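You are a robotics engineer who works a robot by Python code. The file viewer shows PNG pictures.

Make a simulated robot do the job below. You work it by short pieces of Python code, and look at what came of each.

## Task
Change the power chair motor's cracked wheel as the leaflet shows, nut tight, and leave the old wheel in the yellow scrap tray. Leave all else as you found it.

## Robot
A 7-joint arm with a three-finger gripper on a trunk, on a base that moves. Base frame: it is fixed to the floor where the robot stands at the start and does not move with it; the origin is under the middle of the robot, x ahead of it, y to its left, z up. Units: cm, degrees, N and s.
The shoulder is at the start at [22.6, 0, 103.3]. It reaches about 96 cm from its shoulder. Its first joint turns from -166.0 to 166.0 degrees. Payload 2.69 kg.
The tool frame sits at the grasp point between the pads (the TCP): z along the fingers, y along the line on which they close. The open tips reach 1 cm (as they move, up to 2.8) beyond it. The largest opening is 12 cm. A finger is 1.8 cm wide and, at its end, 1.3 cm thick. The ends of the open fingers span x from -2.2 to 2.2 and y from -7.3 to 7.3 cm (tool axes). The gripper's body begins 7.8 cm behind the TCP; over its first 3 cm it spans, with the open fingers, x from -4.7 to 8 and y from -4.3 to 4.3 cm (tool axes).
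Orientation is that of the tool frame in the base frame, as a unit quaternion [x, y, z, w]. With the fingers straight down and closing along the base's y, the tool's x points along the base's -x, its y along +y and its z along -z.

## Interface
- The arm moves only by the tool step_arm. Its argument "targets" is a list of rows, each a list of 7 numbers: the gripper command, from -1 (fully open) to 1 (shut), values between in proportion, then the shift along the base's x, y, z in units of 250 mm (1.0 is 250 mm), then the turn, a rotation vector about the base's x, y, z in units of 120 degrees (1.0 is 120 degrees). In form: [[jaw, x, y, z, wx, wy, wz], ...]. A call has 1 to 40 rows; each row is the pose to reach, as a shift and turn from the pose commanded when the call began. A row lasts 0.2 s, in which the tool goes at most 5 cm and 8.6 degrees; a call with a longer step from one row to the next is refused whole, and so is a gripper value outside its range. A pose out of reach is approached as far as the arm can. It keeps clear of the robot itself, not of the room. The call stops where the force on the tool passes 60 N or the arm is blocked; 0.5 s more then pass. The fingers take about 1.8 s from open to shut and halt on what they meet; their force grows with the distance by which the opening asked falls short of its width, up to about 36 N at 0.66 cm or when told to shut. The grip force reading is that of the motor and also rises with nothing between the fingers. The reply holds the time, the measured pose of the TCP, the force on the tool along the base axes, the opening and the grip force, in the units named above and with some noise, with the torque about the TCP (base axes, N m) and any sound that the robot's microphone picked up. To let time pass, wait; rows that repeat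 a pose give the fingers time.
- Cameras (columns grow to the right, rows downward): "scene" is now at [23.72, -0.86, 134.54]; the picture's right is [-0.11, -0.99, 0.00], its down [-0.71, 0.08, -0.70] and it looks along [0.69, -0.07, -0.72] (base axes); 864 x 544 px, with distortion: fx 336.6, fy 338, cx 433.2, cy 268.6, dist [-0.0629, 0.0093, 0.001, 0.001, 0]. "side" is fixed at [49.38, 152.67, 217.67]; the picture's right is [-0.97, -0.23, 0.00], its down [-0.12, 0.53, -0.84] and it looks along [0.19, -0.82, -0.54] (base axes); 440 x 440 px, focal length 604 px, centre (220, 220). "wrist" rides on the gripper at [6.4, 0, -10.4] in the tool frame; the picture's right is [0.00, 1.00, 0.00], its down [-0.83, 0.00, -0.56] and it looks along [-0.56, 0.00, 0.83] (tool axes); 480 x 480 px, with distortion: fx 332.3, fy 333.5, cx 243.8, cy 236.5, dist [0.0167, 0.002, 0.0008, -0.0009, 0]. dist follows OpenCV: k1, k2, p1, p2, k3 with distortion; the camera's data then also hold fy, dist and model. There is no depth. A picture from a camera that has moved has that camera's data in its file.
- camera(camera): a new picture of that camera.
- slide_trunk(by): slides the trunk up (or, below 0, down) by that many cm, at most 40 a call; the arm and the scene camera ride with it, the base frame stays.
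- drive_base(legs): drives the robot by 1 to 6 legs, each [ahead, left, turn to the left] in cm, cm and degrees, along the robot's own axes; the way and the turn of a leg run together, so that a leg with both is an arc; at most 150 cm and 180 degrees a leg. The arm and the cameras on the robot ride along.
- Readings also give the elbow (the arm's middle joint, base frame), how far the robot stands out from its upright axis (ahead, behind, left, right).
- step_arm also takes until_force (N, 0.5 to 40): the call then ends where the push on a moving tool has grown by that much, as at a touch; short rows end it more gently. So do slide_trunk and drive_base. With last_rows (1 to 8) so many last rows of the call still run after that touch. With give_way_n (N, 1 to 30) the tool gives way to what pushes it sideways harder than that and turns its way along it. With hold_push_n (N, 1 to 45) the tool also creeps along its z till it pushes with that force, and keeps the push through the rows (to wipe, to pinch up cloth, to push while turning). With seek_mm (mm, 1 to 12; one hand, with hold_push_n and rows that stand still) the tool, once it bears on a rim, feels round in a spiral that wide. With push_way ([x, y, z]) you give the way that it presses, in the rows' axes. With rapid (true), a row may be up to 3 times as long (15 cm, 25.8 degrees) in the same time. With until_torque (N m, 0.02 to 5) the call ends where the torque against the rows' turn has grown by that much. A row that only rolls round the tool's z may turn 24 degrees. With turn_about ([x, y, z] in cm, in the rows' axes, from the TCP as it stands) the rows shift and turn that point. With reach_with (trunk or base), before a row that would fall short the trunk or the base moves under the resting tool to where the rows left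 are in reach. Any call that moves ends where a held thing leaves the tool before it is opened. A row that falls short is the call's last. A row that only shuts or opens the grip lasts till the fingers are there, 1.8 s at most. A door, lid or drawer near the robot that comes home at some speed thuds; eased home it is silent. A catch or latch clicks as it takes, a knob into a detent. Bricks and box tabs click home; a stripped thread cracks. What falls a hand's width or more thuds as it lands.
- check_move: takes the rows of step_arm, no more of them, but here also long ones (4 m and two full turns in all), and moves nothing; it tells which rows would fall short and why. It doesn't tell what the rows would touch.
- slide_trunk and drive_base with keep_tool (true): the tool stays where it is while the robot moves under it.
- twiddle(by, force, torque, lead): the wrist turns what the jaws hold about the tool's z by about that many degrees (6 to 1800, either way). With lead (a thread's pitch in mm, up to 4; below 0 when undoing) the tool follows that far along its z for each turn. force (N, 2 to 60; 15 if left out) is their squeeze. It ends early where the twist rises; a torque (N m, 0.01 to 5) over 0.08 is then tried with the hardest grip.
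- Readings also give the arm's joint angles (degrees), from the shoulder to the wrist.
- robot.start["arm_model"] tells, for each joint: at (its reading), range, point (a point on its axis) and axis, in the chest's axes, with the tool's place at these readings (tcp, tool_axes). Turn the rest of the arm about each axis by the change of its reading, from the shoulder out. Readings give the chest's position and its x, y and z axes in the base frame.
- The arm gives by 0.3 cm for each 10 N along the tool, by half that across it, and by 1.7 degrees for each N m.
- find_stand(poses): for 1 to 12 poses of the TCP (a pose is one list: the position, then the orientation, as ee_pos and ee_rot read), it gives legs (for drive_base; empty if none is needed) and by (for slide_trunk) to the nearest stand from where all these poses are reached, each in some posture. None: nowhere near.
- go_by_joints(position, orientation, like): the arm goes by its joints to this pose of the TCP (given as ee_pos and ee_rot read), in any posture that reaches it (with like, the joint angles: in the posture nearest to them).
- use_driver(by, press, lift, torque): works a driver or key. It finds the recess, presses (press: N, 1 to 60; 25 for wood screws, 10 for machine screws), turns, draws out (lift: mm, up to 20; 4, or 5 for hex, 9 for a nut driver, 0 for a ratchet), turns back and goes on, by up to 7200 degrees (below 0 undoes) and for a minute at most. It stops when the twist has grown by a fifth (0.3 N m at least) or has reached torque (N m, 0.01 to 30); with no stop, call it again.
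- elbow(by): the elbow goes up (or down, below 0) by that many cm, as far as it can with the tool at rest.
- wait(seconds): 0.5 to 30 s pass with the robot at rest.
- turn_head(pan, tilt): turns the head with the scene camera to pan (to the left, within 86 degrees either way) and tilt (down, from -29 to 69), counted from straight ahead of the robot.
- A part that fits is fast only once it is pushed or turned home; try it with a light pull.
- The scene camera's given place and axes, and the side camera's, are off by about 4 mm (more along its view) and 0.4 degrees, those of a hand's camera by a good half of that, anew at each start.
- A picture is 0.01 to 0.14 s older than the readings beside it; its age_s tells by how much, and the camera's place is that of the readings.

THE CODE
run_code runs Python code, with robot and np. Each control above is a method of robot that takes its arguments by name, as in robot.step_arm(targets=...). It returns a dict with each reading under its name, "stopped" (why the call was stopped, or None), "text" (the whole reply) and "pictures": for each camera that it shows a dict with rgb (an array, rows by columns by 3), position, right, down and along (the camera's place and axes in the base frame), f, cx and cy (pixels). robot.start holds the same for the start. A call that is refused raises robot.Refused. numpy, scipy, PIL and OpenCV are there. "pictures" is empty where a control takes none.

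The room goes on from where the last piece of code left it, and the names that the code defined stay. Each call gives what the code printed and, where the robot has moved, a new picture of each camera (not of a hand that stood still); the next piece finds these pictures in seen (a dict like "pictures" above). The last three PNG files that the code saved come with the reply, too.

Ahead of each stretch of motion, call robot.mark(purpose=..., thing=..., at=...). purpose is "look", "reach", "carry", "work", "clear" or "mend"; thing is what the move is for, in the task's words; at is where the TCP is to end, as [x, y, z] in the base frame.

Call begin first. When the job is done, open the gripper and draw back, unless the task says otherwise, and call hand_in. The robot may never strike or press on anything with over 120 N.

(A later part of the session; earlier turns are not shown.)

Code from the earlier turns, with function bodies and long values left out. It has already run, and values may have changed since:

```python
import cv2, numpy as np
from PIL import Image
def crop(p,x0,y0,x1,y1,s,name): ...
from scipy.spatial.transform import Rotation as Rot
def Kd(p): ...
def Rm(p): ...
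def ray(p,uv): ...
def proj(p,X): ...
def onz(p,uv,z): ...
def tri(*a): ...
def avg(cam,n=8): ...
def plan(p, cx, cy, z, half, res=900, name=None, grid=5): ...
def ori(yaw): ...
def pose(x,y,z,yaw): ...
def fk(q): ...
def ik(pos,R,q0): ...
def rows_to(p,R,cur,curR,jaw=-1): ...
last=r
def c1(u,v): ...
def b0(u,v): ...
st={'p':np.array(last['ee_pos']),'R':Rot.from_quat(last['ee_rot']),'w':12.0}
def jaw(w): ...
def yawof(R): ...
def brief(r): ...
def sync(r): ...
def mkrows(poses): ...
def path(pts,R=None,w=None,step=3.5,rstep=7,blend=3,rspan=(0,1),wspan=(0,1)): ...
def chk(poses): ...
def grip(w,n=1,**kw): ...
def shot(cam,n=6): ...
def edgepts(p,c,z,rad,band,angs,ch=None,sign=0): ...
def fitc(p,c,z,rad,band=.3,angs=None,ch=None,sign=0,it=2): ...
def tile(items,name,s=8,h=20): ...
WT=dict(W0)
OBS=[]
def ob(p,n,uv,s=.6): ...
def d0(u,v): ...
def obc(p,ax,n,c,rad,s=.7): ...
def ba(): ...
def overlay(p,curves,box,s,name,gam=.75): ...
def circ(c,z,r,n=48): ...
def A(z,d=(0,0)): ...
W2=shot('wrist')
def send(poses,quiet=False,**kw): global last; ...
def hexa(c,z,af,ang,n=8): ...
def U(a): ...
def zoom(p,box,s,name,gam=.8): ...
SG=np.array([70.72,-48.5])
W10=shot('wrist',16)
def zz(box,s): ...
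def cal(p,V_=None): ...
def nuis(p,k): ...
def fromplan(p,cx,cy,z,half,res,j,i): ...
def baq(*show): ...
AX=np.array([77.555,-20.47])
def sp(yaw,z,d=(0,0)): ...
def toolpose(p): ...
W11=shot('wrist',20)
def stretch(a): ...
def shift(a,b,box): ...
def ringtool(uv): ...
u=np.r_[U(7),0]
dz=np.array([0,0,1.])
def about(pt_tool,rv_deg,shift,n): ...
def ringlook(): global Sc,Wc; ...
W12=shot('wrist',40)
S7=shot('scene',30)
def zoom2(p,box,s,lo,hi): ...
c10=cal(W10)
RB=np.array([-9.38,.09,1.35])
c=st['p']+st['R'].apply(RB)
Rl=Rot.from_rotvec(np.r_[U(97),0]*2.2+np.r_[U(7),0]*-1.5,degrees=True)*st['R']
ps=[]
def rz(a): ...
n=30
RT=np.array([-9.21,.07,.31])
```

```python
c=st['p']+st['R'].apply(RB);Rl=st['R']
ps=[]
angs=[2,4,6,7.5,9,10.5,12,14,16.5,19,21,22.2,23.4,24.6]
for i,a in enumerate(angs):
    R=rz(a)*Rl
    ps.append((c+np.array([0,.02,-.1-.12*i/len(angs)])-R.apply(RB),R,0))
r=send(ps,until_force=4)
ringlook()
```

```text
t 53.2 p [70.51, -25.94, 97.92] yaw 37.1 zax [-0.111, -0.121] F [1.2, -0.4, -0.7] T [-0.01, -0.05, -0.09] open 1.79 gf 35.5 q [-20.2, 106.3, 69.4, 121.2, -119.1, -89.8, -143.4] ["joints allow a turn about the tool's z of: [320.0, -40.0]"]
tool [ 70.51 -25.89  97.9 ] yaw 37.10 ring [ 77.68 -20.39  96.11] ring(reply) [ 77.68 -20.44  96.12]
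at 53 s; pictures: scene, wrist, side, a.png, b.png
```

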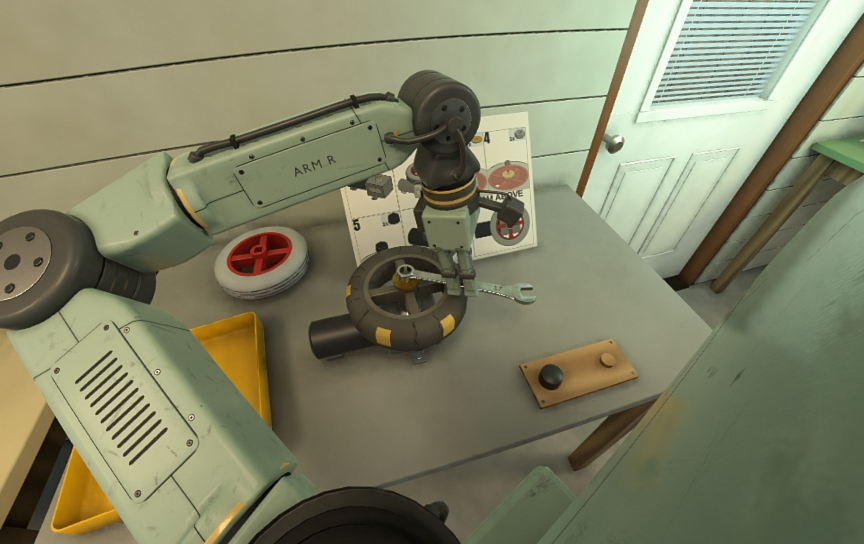

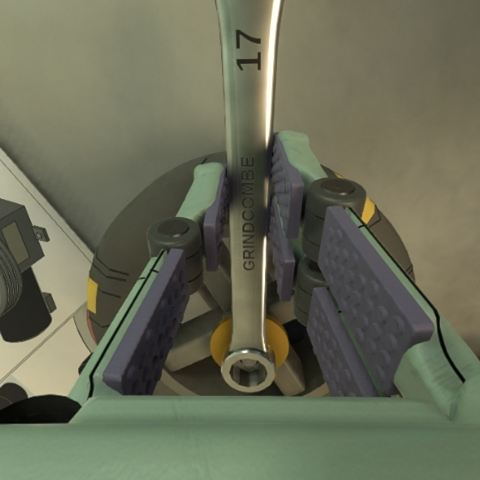

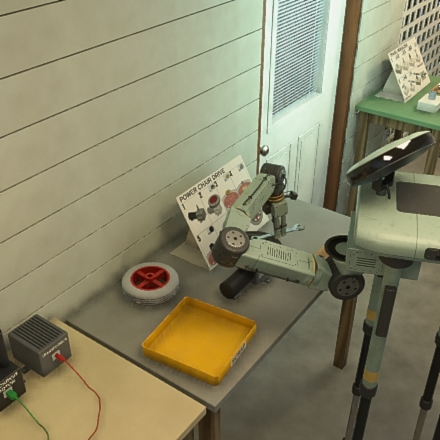

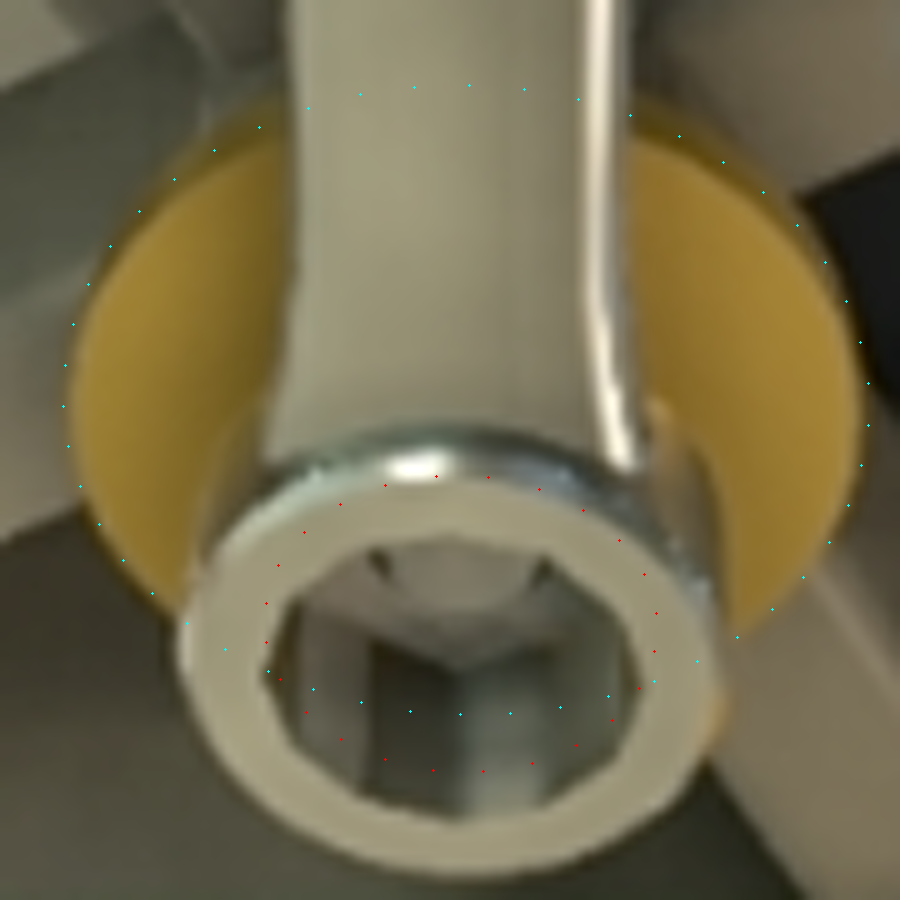

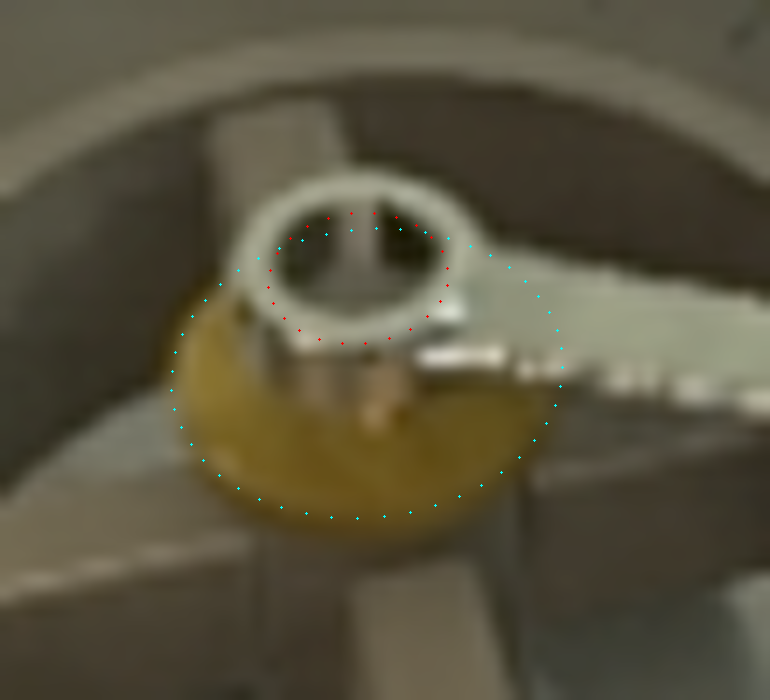

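```python
RT,pit=ringtool(zz((203,305),10)(451,677));print(RT,pit)
RB=RT+np.array([-.19,.03,1.03])
robot.mark(purpose='carry',thing='spanner, ring onto the nut',at=list(st['p']+[0,0,-.6]))
ps=about(RB,np.r_[U(127),0]*1.0,[.02,-.025,-.65],7)
r=send(ps,until_force=4)
ringlook()
```

```text
[-9.18  0.06  0.15] 10.157999710744352
t 55.0 p [70.38, -25.92, 97.69] yaw 37.2 zax [-0.122, -0.131] F [-0.1, -0.2, -0.9] T [0.03, 0.01, 0.0] open 1.79 gf 35.6 q [-20.5, 105.5, 69.6, 121.6, -118.7, -89.2, -143.2] ["joints allow a turn about the tool's z of: [320.0, -40.0]"]
tool [ 70.44 -26.02  97.6 ] yaw 37.15 ring [ 77.58 -20.54  95.83] ring(reply) [ 77.52 -20.43  95.92]
at 55 s; pictures: scene, wrist, side, a.png, b.png
```

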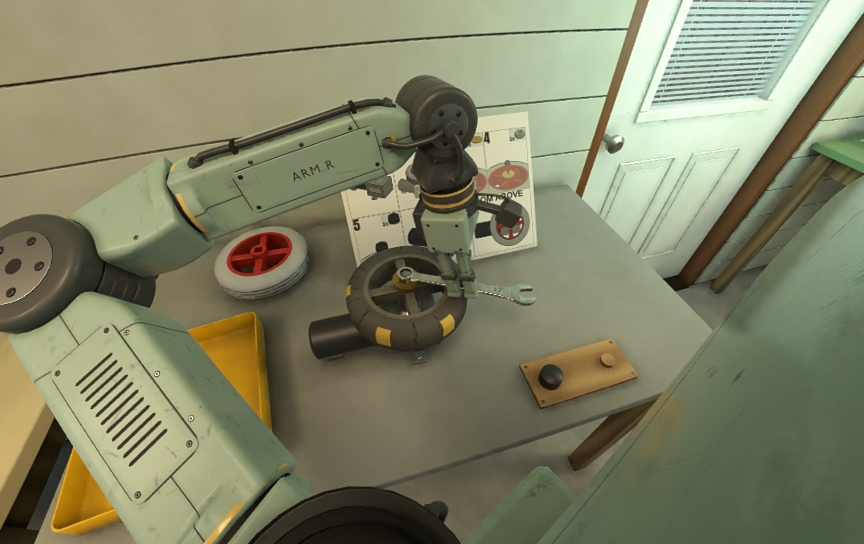

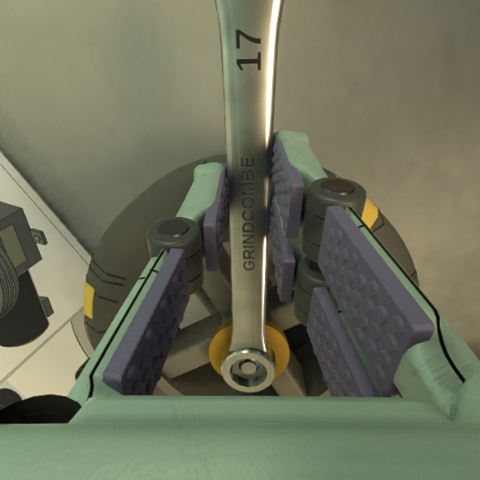

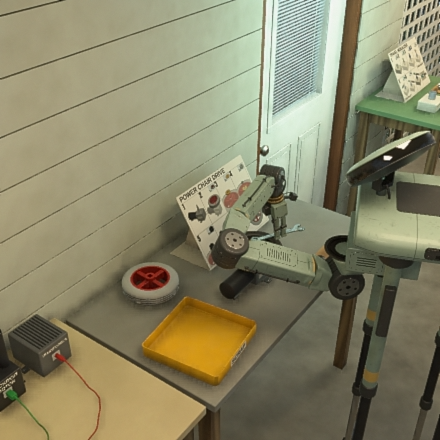

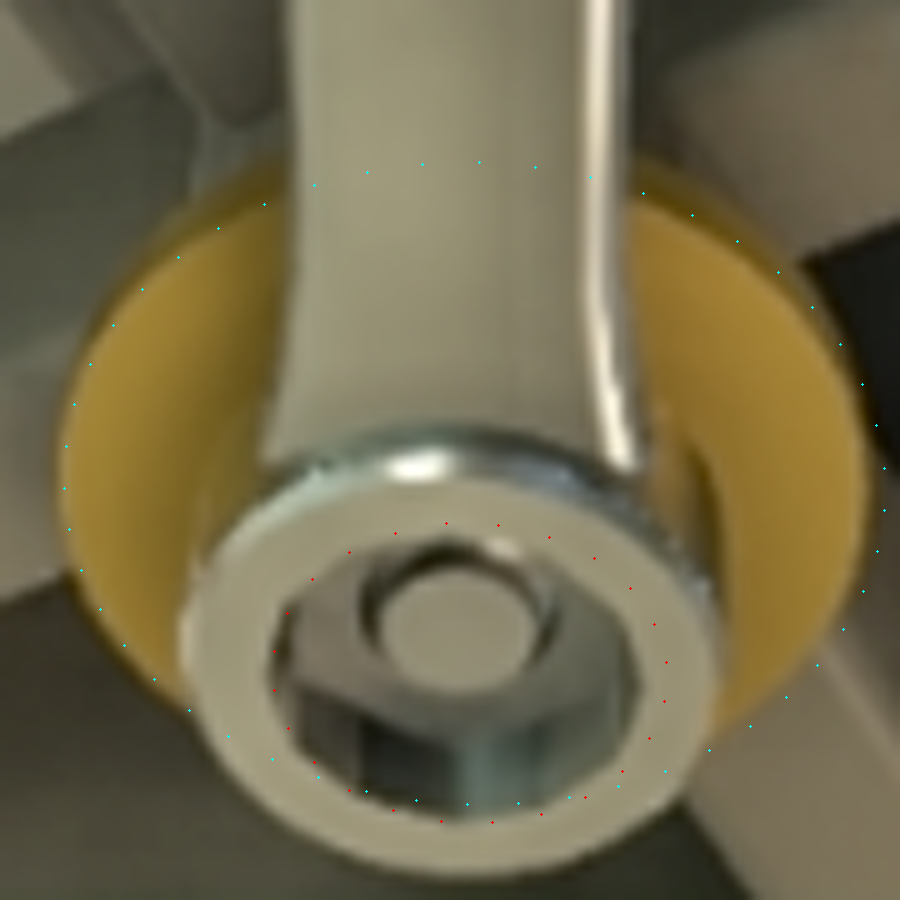

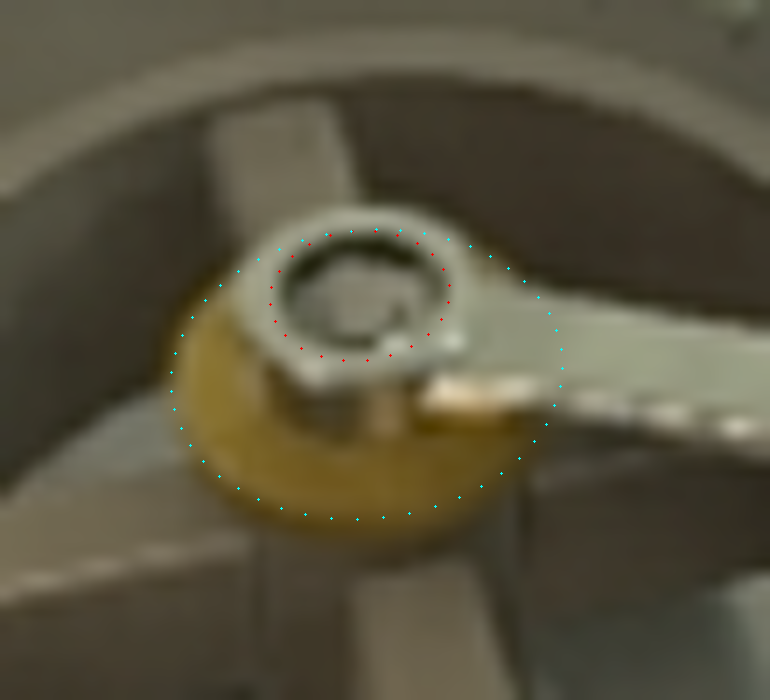

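```python
def swing(angs,dz=0,lag=0):
    c=st['p']+st['R'].apply(RB);out=[]
    for a in angs:
        R=rz(a)*st['R'];out.append((c+[0,0,dz*a/angs[-1]]-R.apply(RB),rz(-lag*a/angs[-1])*R,0))
    return out
def nutT(r):
    d=(np.array(r['ee_pos'])[:2]-AX)/100;F=r['wrist_force'];return r['torque'][2]+d[0]*F[1]-d[1]*F[0]
SEAT1=(st['p'].copy(),st['R'],RB.copy())
ps=swing(np.arange(1,8.1,1),-.06)
robot.mark(purpose='work',thing='wheel nut, loosened with the spanner',at=list(swing([35])[-1][0]))
chk(swing([8,16,24,32,40]))
r=send(ps,until_force=14);print(nutT(r))
ringlook()
```

```text
5 every row is in reach
t 57.0 p [71.23, -26.79, 97.52] yaw 45.0 zax [-0.096, -0.142] F [-0.1, 3.4, -1.0] T [0.07, -0.06, 0.03] open 1.79 gf 35.6 q [-20.0, 107.0, 71.0, 120.5, -117.7, -87.5, -150.1] ["joints allow a turn about the tool's z of: [330.0, -30.0]"]
-0.1913700000000001
tool [ 71.32 -26.83  97.51] yaw 45.00 ring [ 77.65 -20.41  95.8 ] ring(reply) [ 77.56 -20.37  95.83]
at 57 s; pictures: scene, wrist, side, a.png, b.png
```

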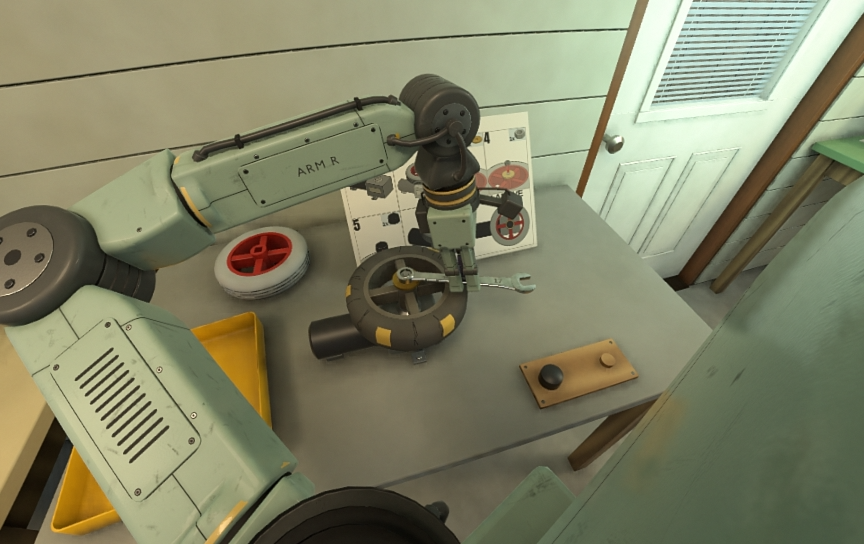

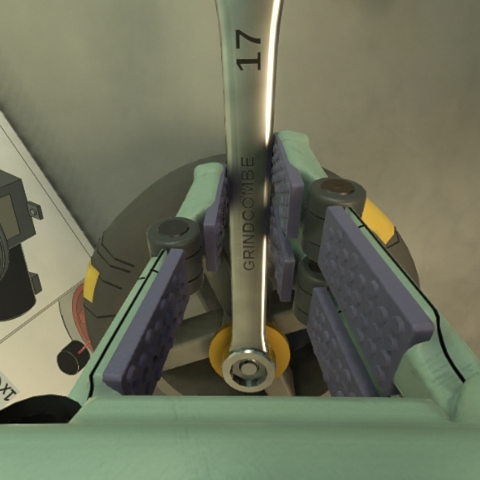

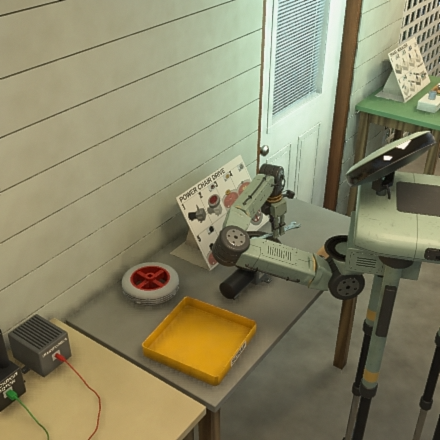

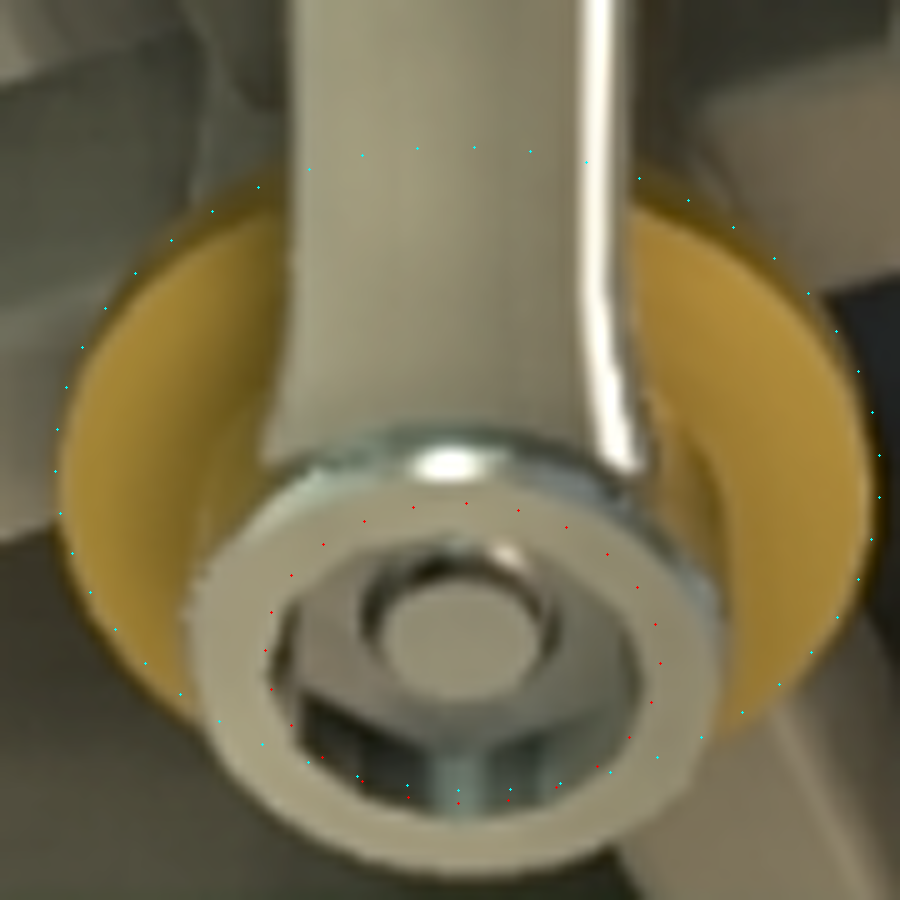

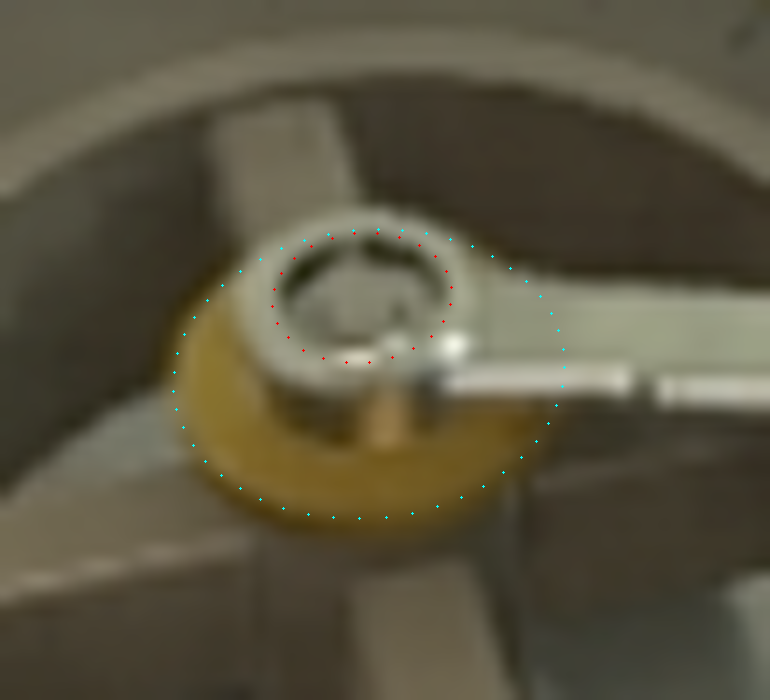

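```python
r=send(swing(np.arange(1,8.1,1),-.02),until_force=16);print(nutT(r))
ringlook()
```

```text
t 58.9 p [72.25, -27.75, 97.51] yaw 53.3 zax [-0.081, -0.159] F [0.4, 0.9, -1.0] T [0.07, -0.05, -0.02] open 1.79 gf 35.7 q [-19.8, 108.3, 72.2, 119.2, -117.0, -85.8, -156.9] ["joints allow a turn about the tool's z of: [330.0, -20.0]"]
-0.03862500000000006
tool [ 72.4  -27.69  97.46] yaw 53.30 ring [ 77.74 -20.44  95.71] ring(reply) [ 77.59 -20.5   95.75]
at 59 s; pictures: scene, wrist, side, a.png, b.png
```

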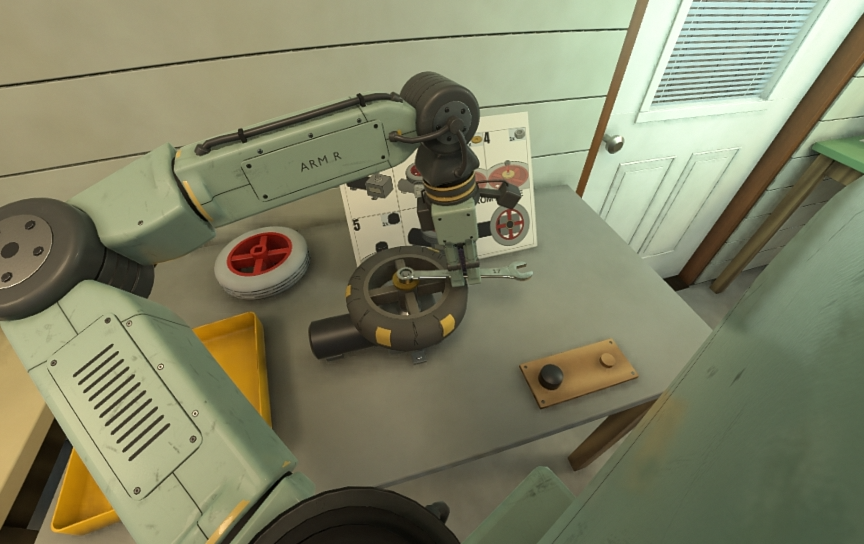

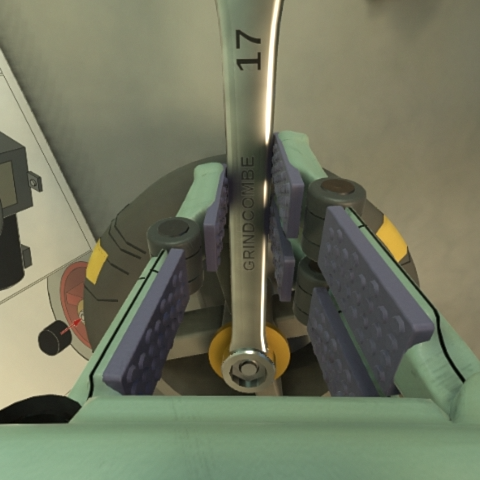

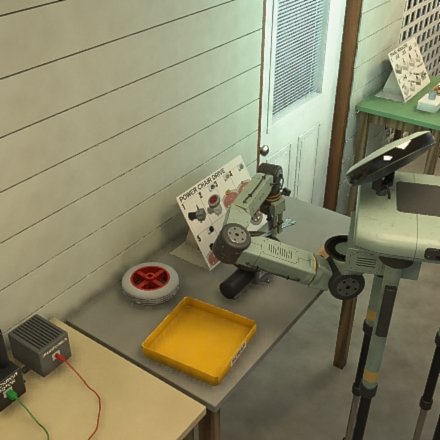

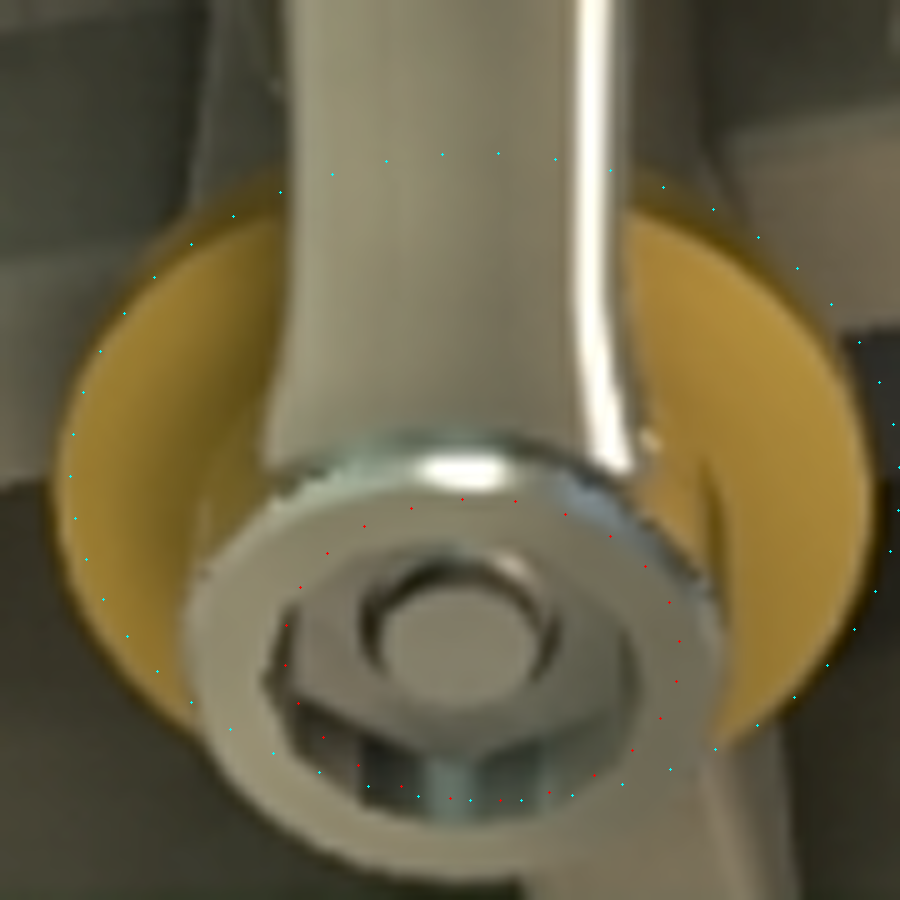

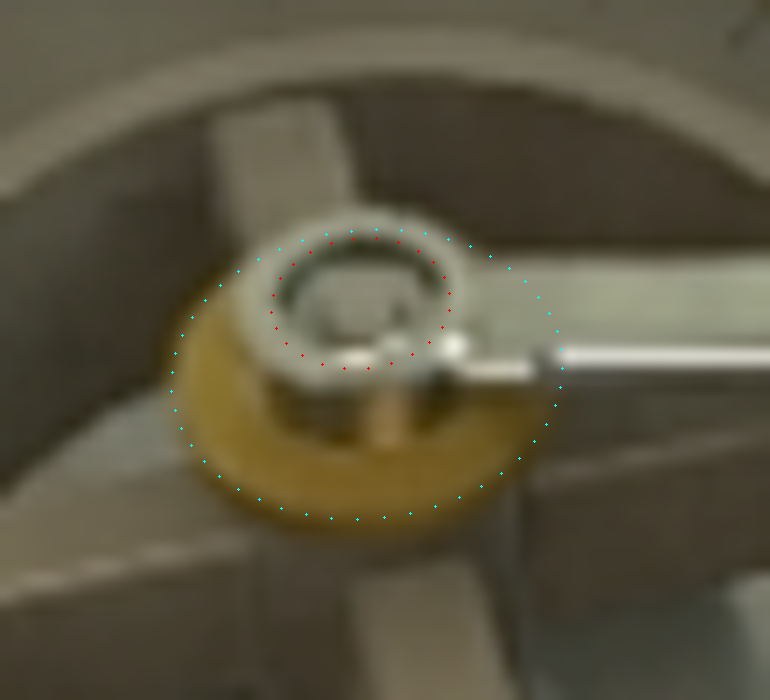

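```python
r=send(swing([3,7,11,14.5,17],.06),until_force=16);print(nutT(r))
W13=shot('wrist')
robot.mark(purpose='carry',thing='spanner, back to its place',at=[*SG,82.9])
r=send(path([st['p']+[0,0,2.2]],step=.6),until_force=6)
W14=shot('wrist');S8=shot('scene',16)
crop(W14,130,60,370,400,3,'a.png');plan(cal(S8),*AX,95.5,3,720,'b.png',1)
```

```text
t 60.4 p [74.65, -28.95, 97.48] yaw 70.3 zax [-0.037, -0.175] F [1.1, -0.8, -0.9] T [0.11, -0.05, -0.16] open 1.79 gf 36.2 q [-19.6, 111.6, 75.2, 116.4, -116.1, -82.6, -170.5] ["joints allow a turn about the tool's z of: [350.0, 0.0]"]
-0.04347999999999999
t 62.0 p [74.6, -28.91, 99.9] yaw 70.4 zax [-0.039, -0.176] F [0.4, -0.5, 0.2] T [0.05, 0.02, -0.02] open 1.79 gf 36.5 q [-19.4, 112.6, 72.8, 114.5, -118.2, -84.7, -170.1] ["joints allow a turn about the tool's z of: [350.0, 0.0]"]
at 62 s; pictures: scene, wrist, side, a.png, b.png
```

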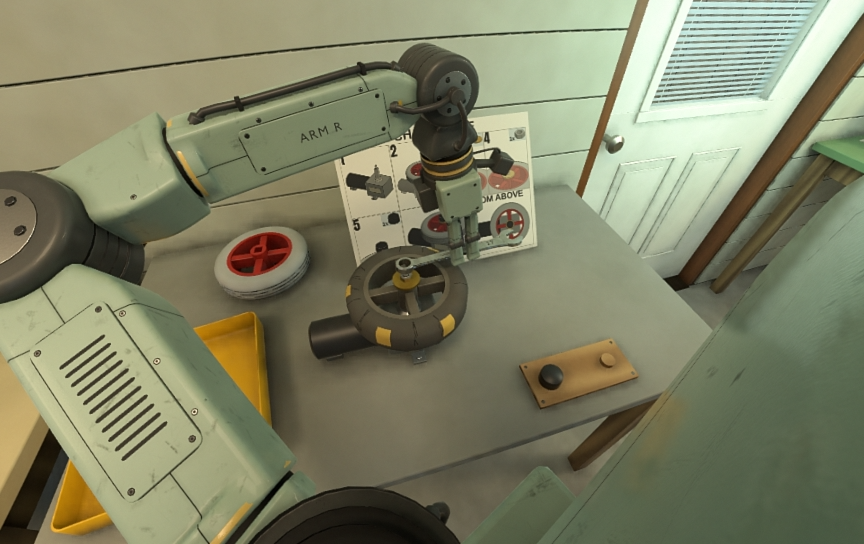

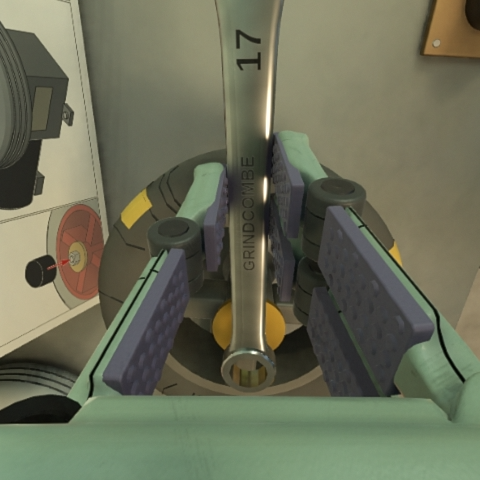

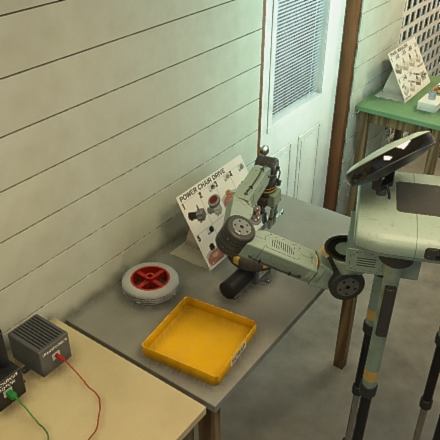

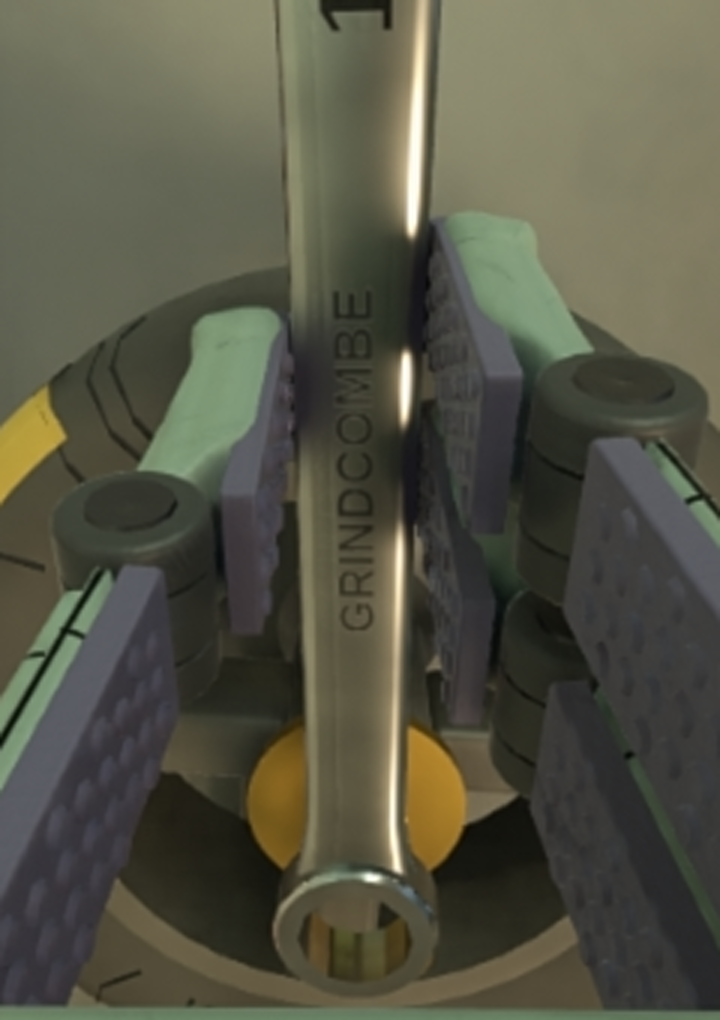

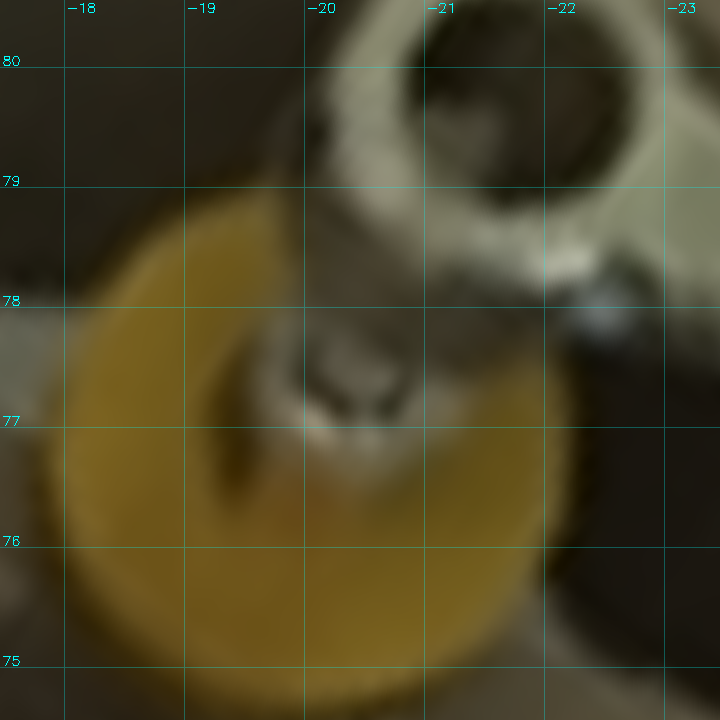

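```python
ps=path([[*SG,99],[*SG,85.2]],70.2,blend=6);chk(ps)
send(ps)
e=np.array(last['ee_pos'])-st['p'];print(e)
r=send([([*SG,z],ori(70.2),0) for z in list(np.arange(84.9,83.3,-.25))+list(np.arange(83.25,82.75,-.12))],until_force=8)
W15=shot('wrist');crop(W15,130,60,370,400,3,'a.png')
```

```text
11 every row is in reach
t 64.6 p [70.9, -48.37, 85.24] yaw 70.3 zax [0.002, -0.006] F [0.7, -0.1, -2.3] T [-0.02, 0.06, 0.02] open 1.79 gf 36.0 q [24.3, 115.5, 110.4, 86.9, -117.6, -72.8, -172.7] ["joints allow a turn about the tool's z of: [350.0, 0.0]"]
[0.18 0.13 0.04]
t 67.4 p [70.67, -48.36, 82.81] yaw 70.4 zax [-0.001, -0.013] F [-0.4, 1.4, 3.5] T [-0.19, 0.15, -0.03] open 1.79 gf 35.9 q [25.2, 114.8, 113.4, 87.6, -117.3, -69.3, -173.0] ["joints allow a turn about the tool's z of: [350.0, 0.0]"]
at 67 s; pictures: scene, wrist, side, a.png
```

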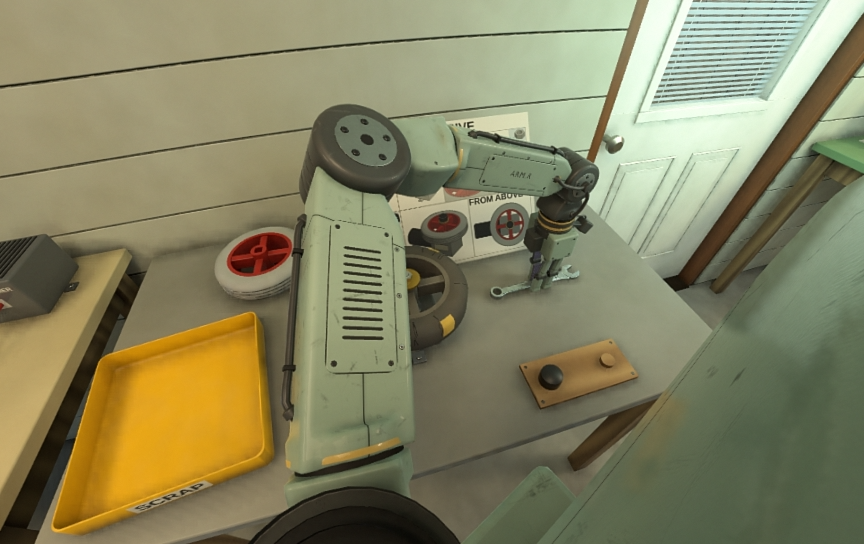

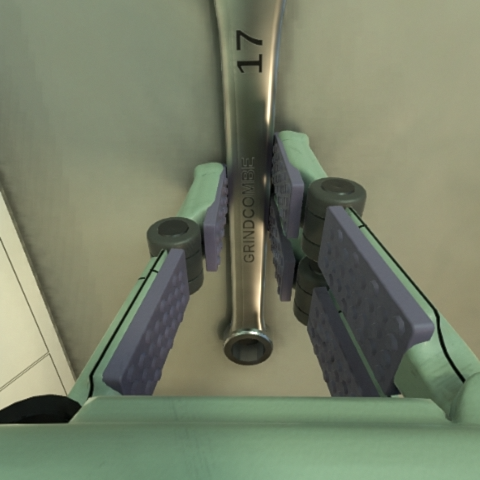

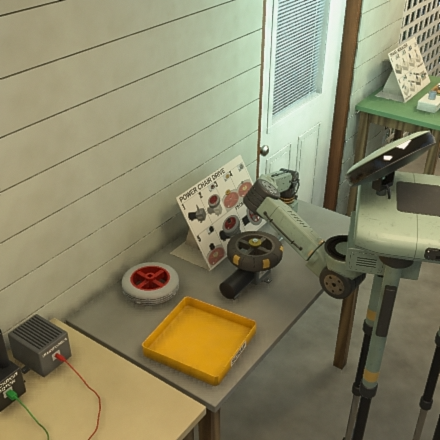

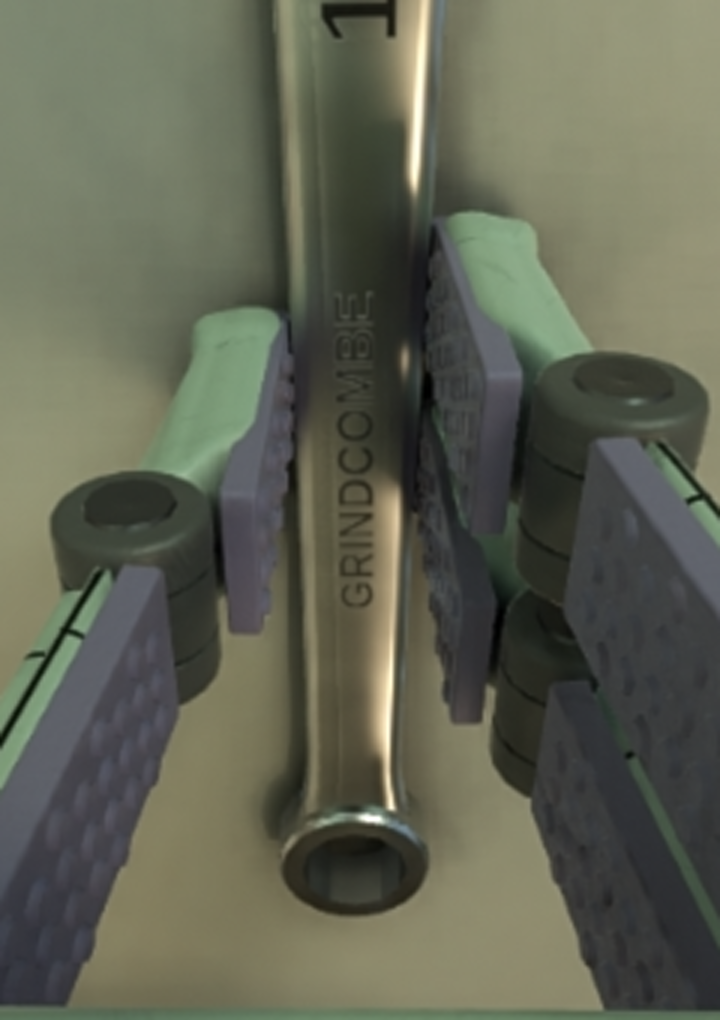

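```python
robot.mark(purpose='clear',thing='spanner',at=[*SG,83])
send([([*SG,82.95],ori(70.2),3.0)]*3)
W16=shot('wrist')
ps=path([[*SG,101],A(101),A(99.4)],-54,3.0,blend=6,rstep=8.3,rspan=(.08,.97));chk(ps)
robot.mark(purpose='reach',thing='wheel nut',at=A(97.45))
send(ps)
W17=shot('wrist',12);S9=shot('scene')
plan(cal(W17),*AX,95.46,3,900,'a.png',1);crop(W17,180,90,320,230,6,'b.png')
```

```text
t 68.1 p [70.74, -48.26, 82.83] yaw 70.4 zax [-0.003, 0.0] F [0.2, 0.6, 1.1] T [0.02, -0.02, -0.02] open 2.92 gf 0.1 q [25.5, 114.6, 113.4, 87.0, -117.7, -70.2, -172.6] ['mean force: [-0.7, 0.48, 0.92]', "joints allow a turn about the tool's z of: [350.0, 0.0]"]
19 every row is in reach
t 72.4 p [77.55, -20.51, 99.33] yaw -54.2 zax [0.003, 0.001] F [0.0, 0.7, 0.3] T [-0.03, -0.02, 0.0] open 2.97 gf 0.0 q [-25.2, 106.4, 68.4, 116.8, -114.7, -100.9, -42.9] ["joints allow a turn about the tool's z of: [220.0, -130.0]"]
at 72 s; pictures: scene, wrist, side, a.png, b.png
```

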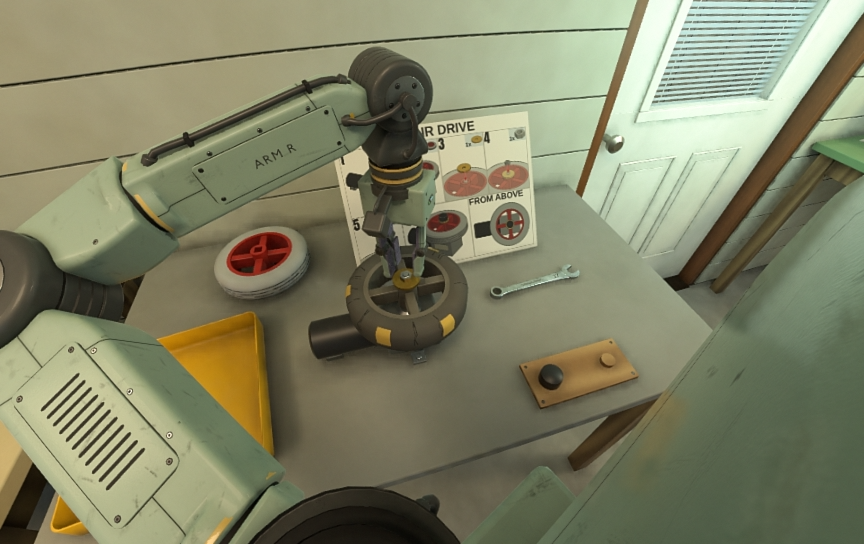

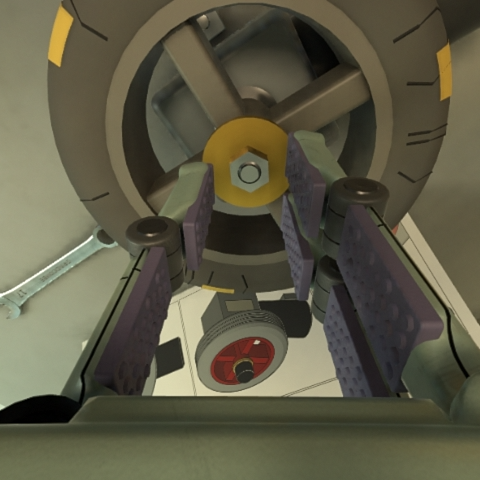

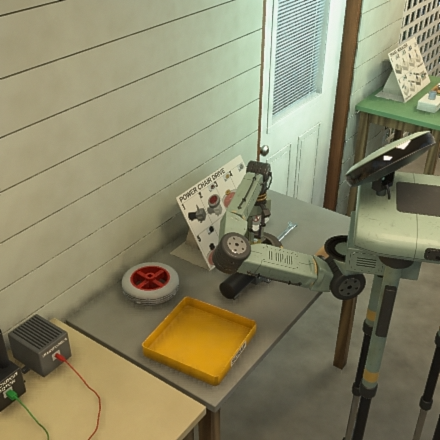

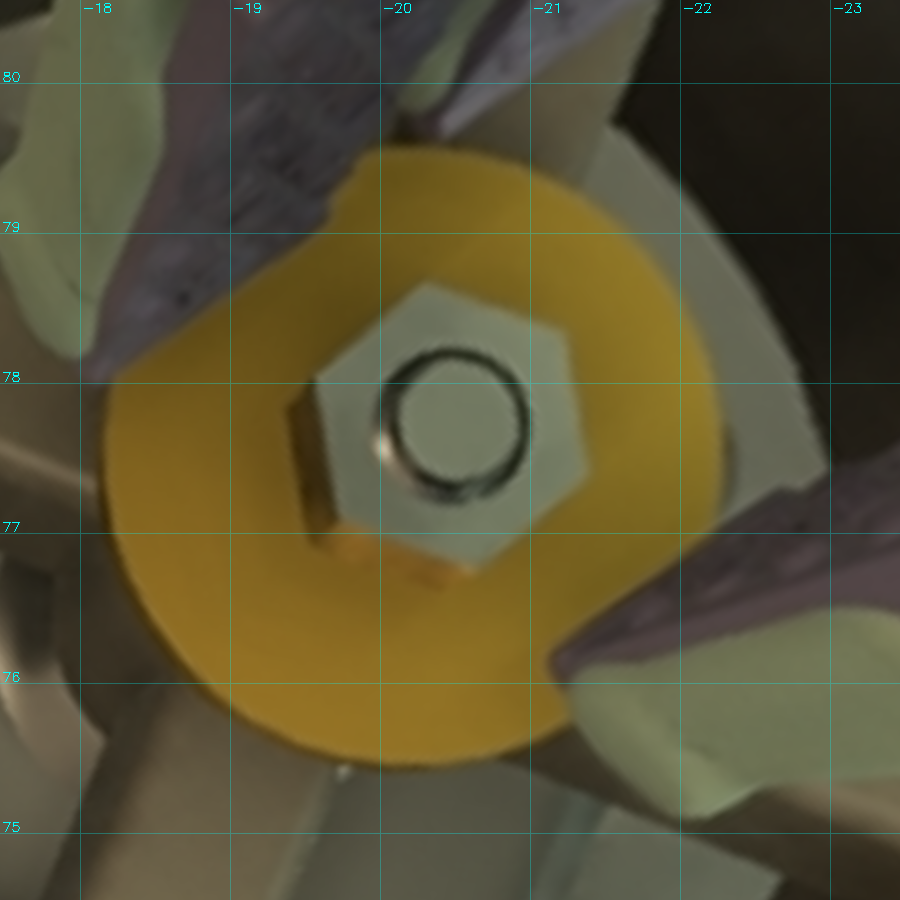

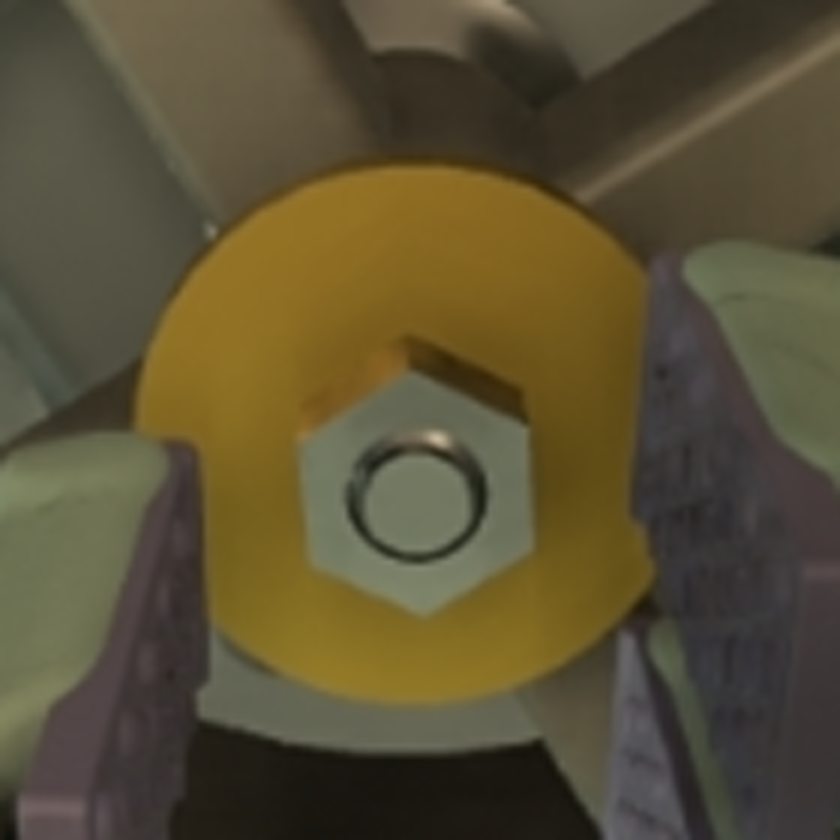

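```python
uvn=proj(cal(W17),fromplan(None,*AX,95.46,3,900,452,427))[0]
print(uvn,onz(cal(WT),uvn,99.37-95.48),toolpose(W17)[0])
WTi=lambda W:dict(cal(WT),rgb=W['rgb'])
fitc(WTi(W17),(0,0),99.37-93.29,6.2,.3,sign=1)
fitc(WTi(W17),(0,0),99.37-94.62,2.2,.2,np.r_[np.arange(-80,45,3),np.arange(140,220,3)],ch=(1,.5,-1),sign=-1)
print('cap grip');fitc(WTi(W2),(0,0),97.7-93.29,6.2,.3,sign=1)
```

```text
[248.81 172.4 ] [0.05 0.02 3.89] [ 77.73 -20.52  99.24]
circle [0.024, 0.022, 6.248] z 6.079999999999998 n 82 med 0.012
circle [0.031, 0.027, 2.203] z 4.75 n 69 med 0.006
cap grip
circle [-0.052, 0.0, 6.21] z 4.409999999999997 n 84 med 0.008
at 72 s; pictures: none, as the robot has not moved
```

```python
AXC=np.array([77.545,-20.43])
send(path([[*AXC,97.56]],-50.6,2.5,step=.7),until_force=4)
W18=shot('wrist')
robot.mark(purpose='work',thing='wheel nut, unscrewed by the fingers',at=[*AXC,98.6])
r=robot.twiddle(by=-720,lead=-1.5,force=15);last=r;brief(r)
W19=shot('wrist')
Image.fromarray(np.hstack([cv2.resize(W['rgb'][110:260,190:310],None,fx=5,fy=5,interpolation=cv2.INTER_CUBIC) for W in (W18,W19)])).save('a.png')
```

```text
t 74.2 p [77.46, -20.42, 97.6] yaw -50.7 zax [0.002, -0.001] F [0.5, 0.7, 1.5] T [-0.02, -0.02, 0.02] open 2.51 gf 0.0 q [-25.7, 105.4, 70.2, 118.5, -113.2, -99.2, -46.5] ["joints allow a turn about the tool's z of: [220.0, -130.0]", "stopped in row 5: the force on the tool changed by as much as was asked; the commanded pose now lies on the row's line, as far along as the tool got"]
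t 104.0 p [77.56, -20.37, 98.01] yaw -50.2 zax [0.001, -0.003] F [-0.6, -0.6, 0.6] T [0.0, 0.0, 0.0] open 2.64 gf 0.1 q [-22.0, 96.8, 64.6, 118.1, -108.7, -108.4, -50.5] ['mean force: [-0.12, -0.16, -1.1]', 'fingers rolled: -720.0', 'strokes: 6']
at 104 s; pictures: scene, wrist, side, a.png
```

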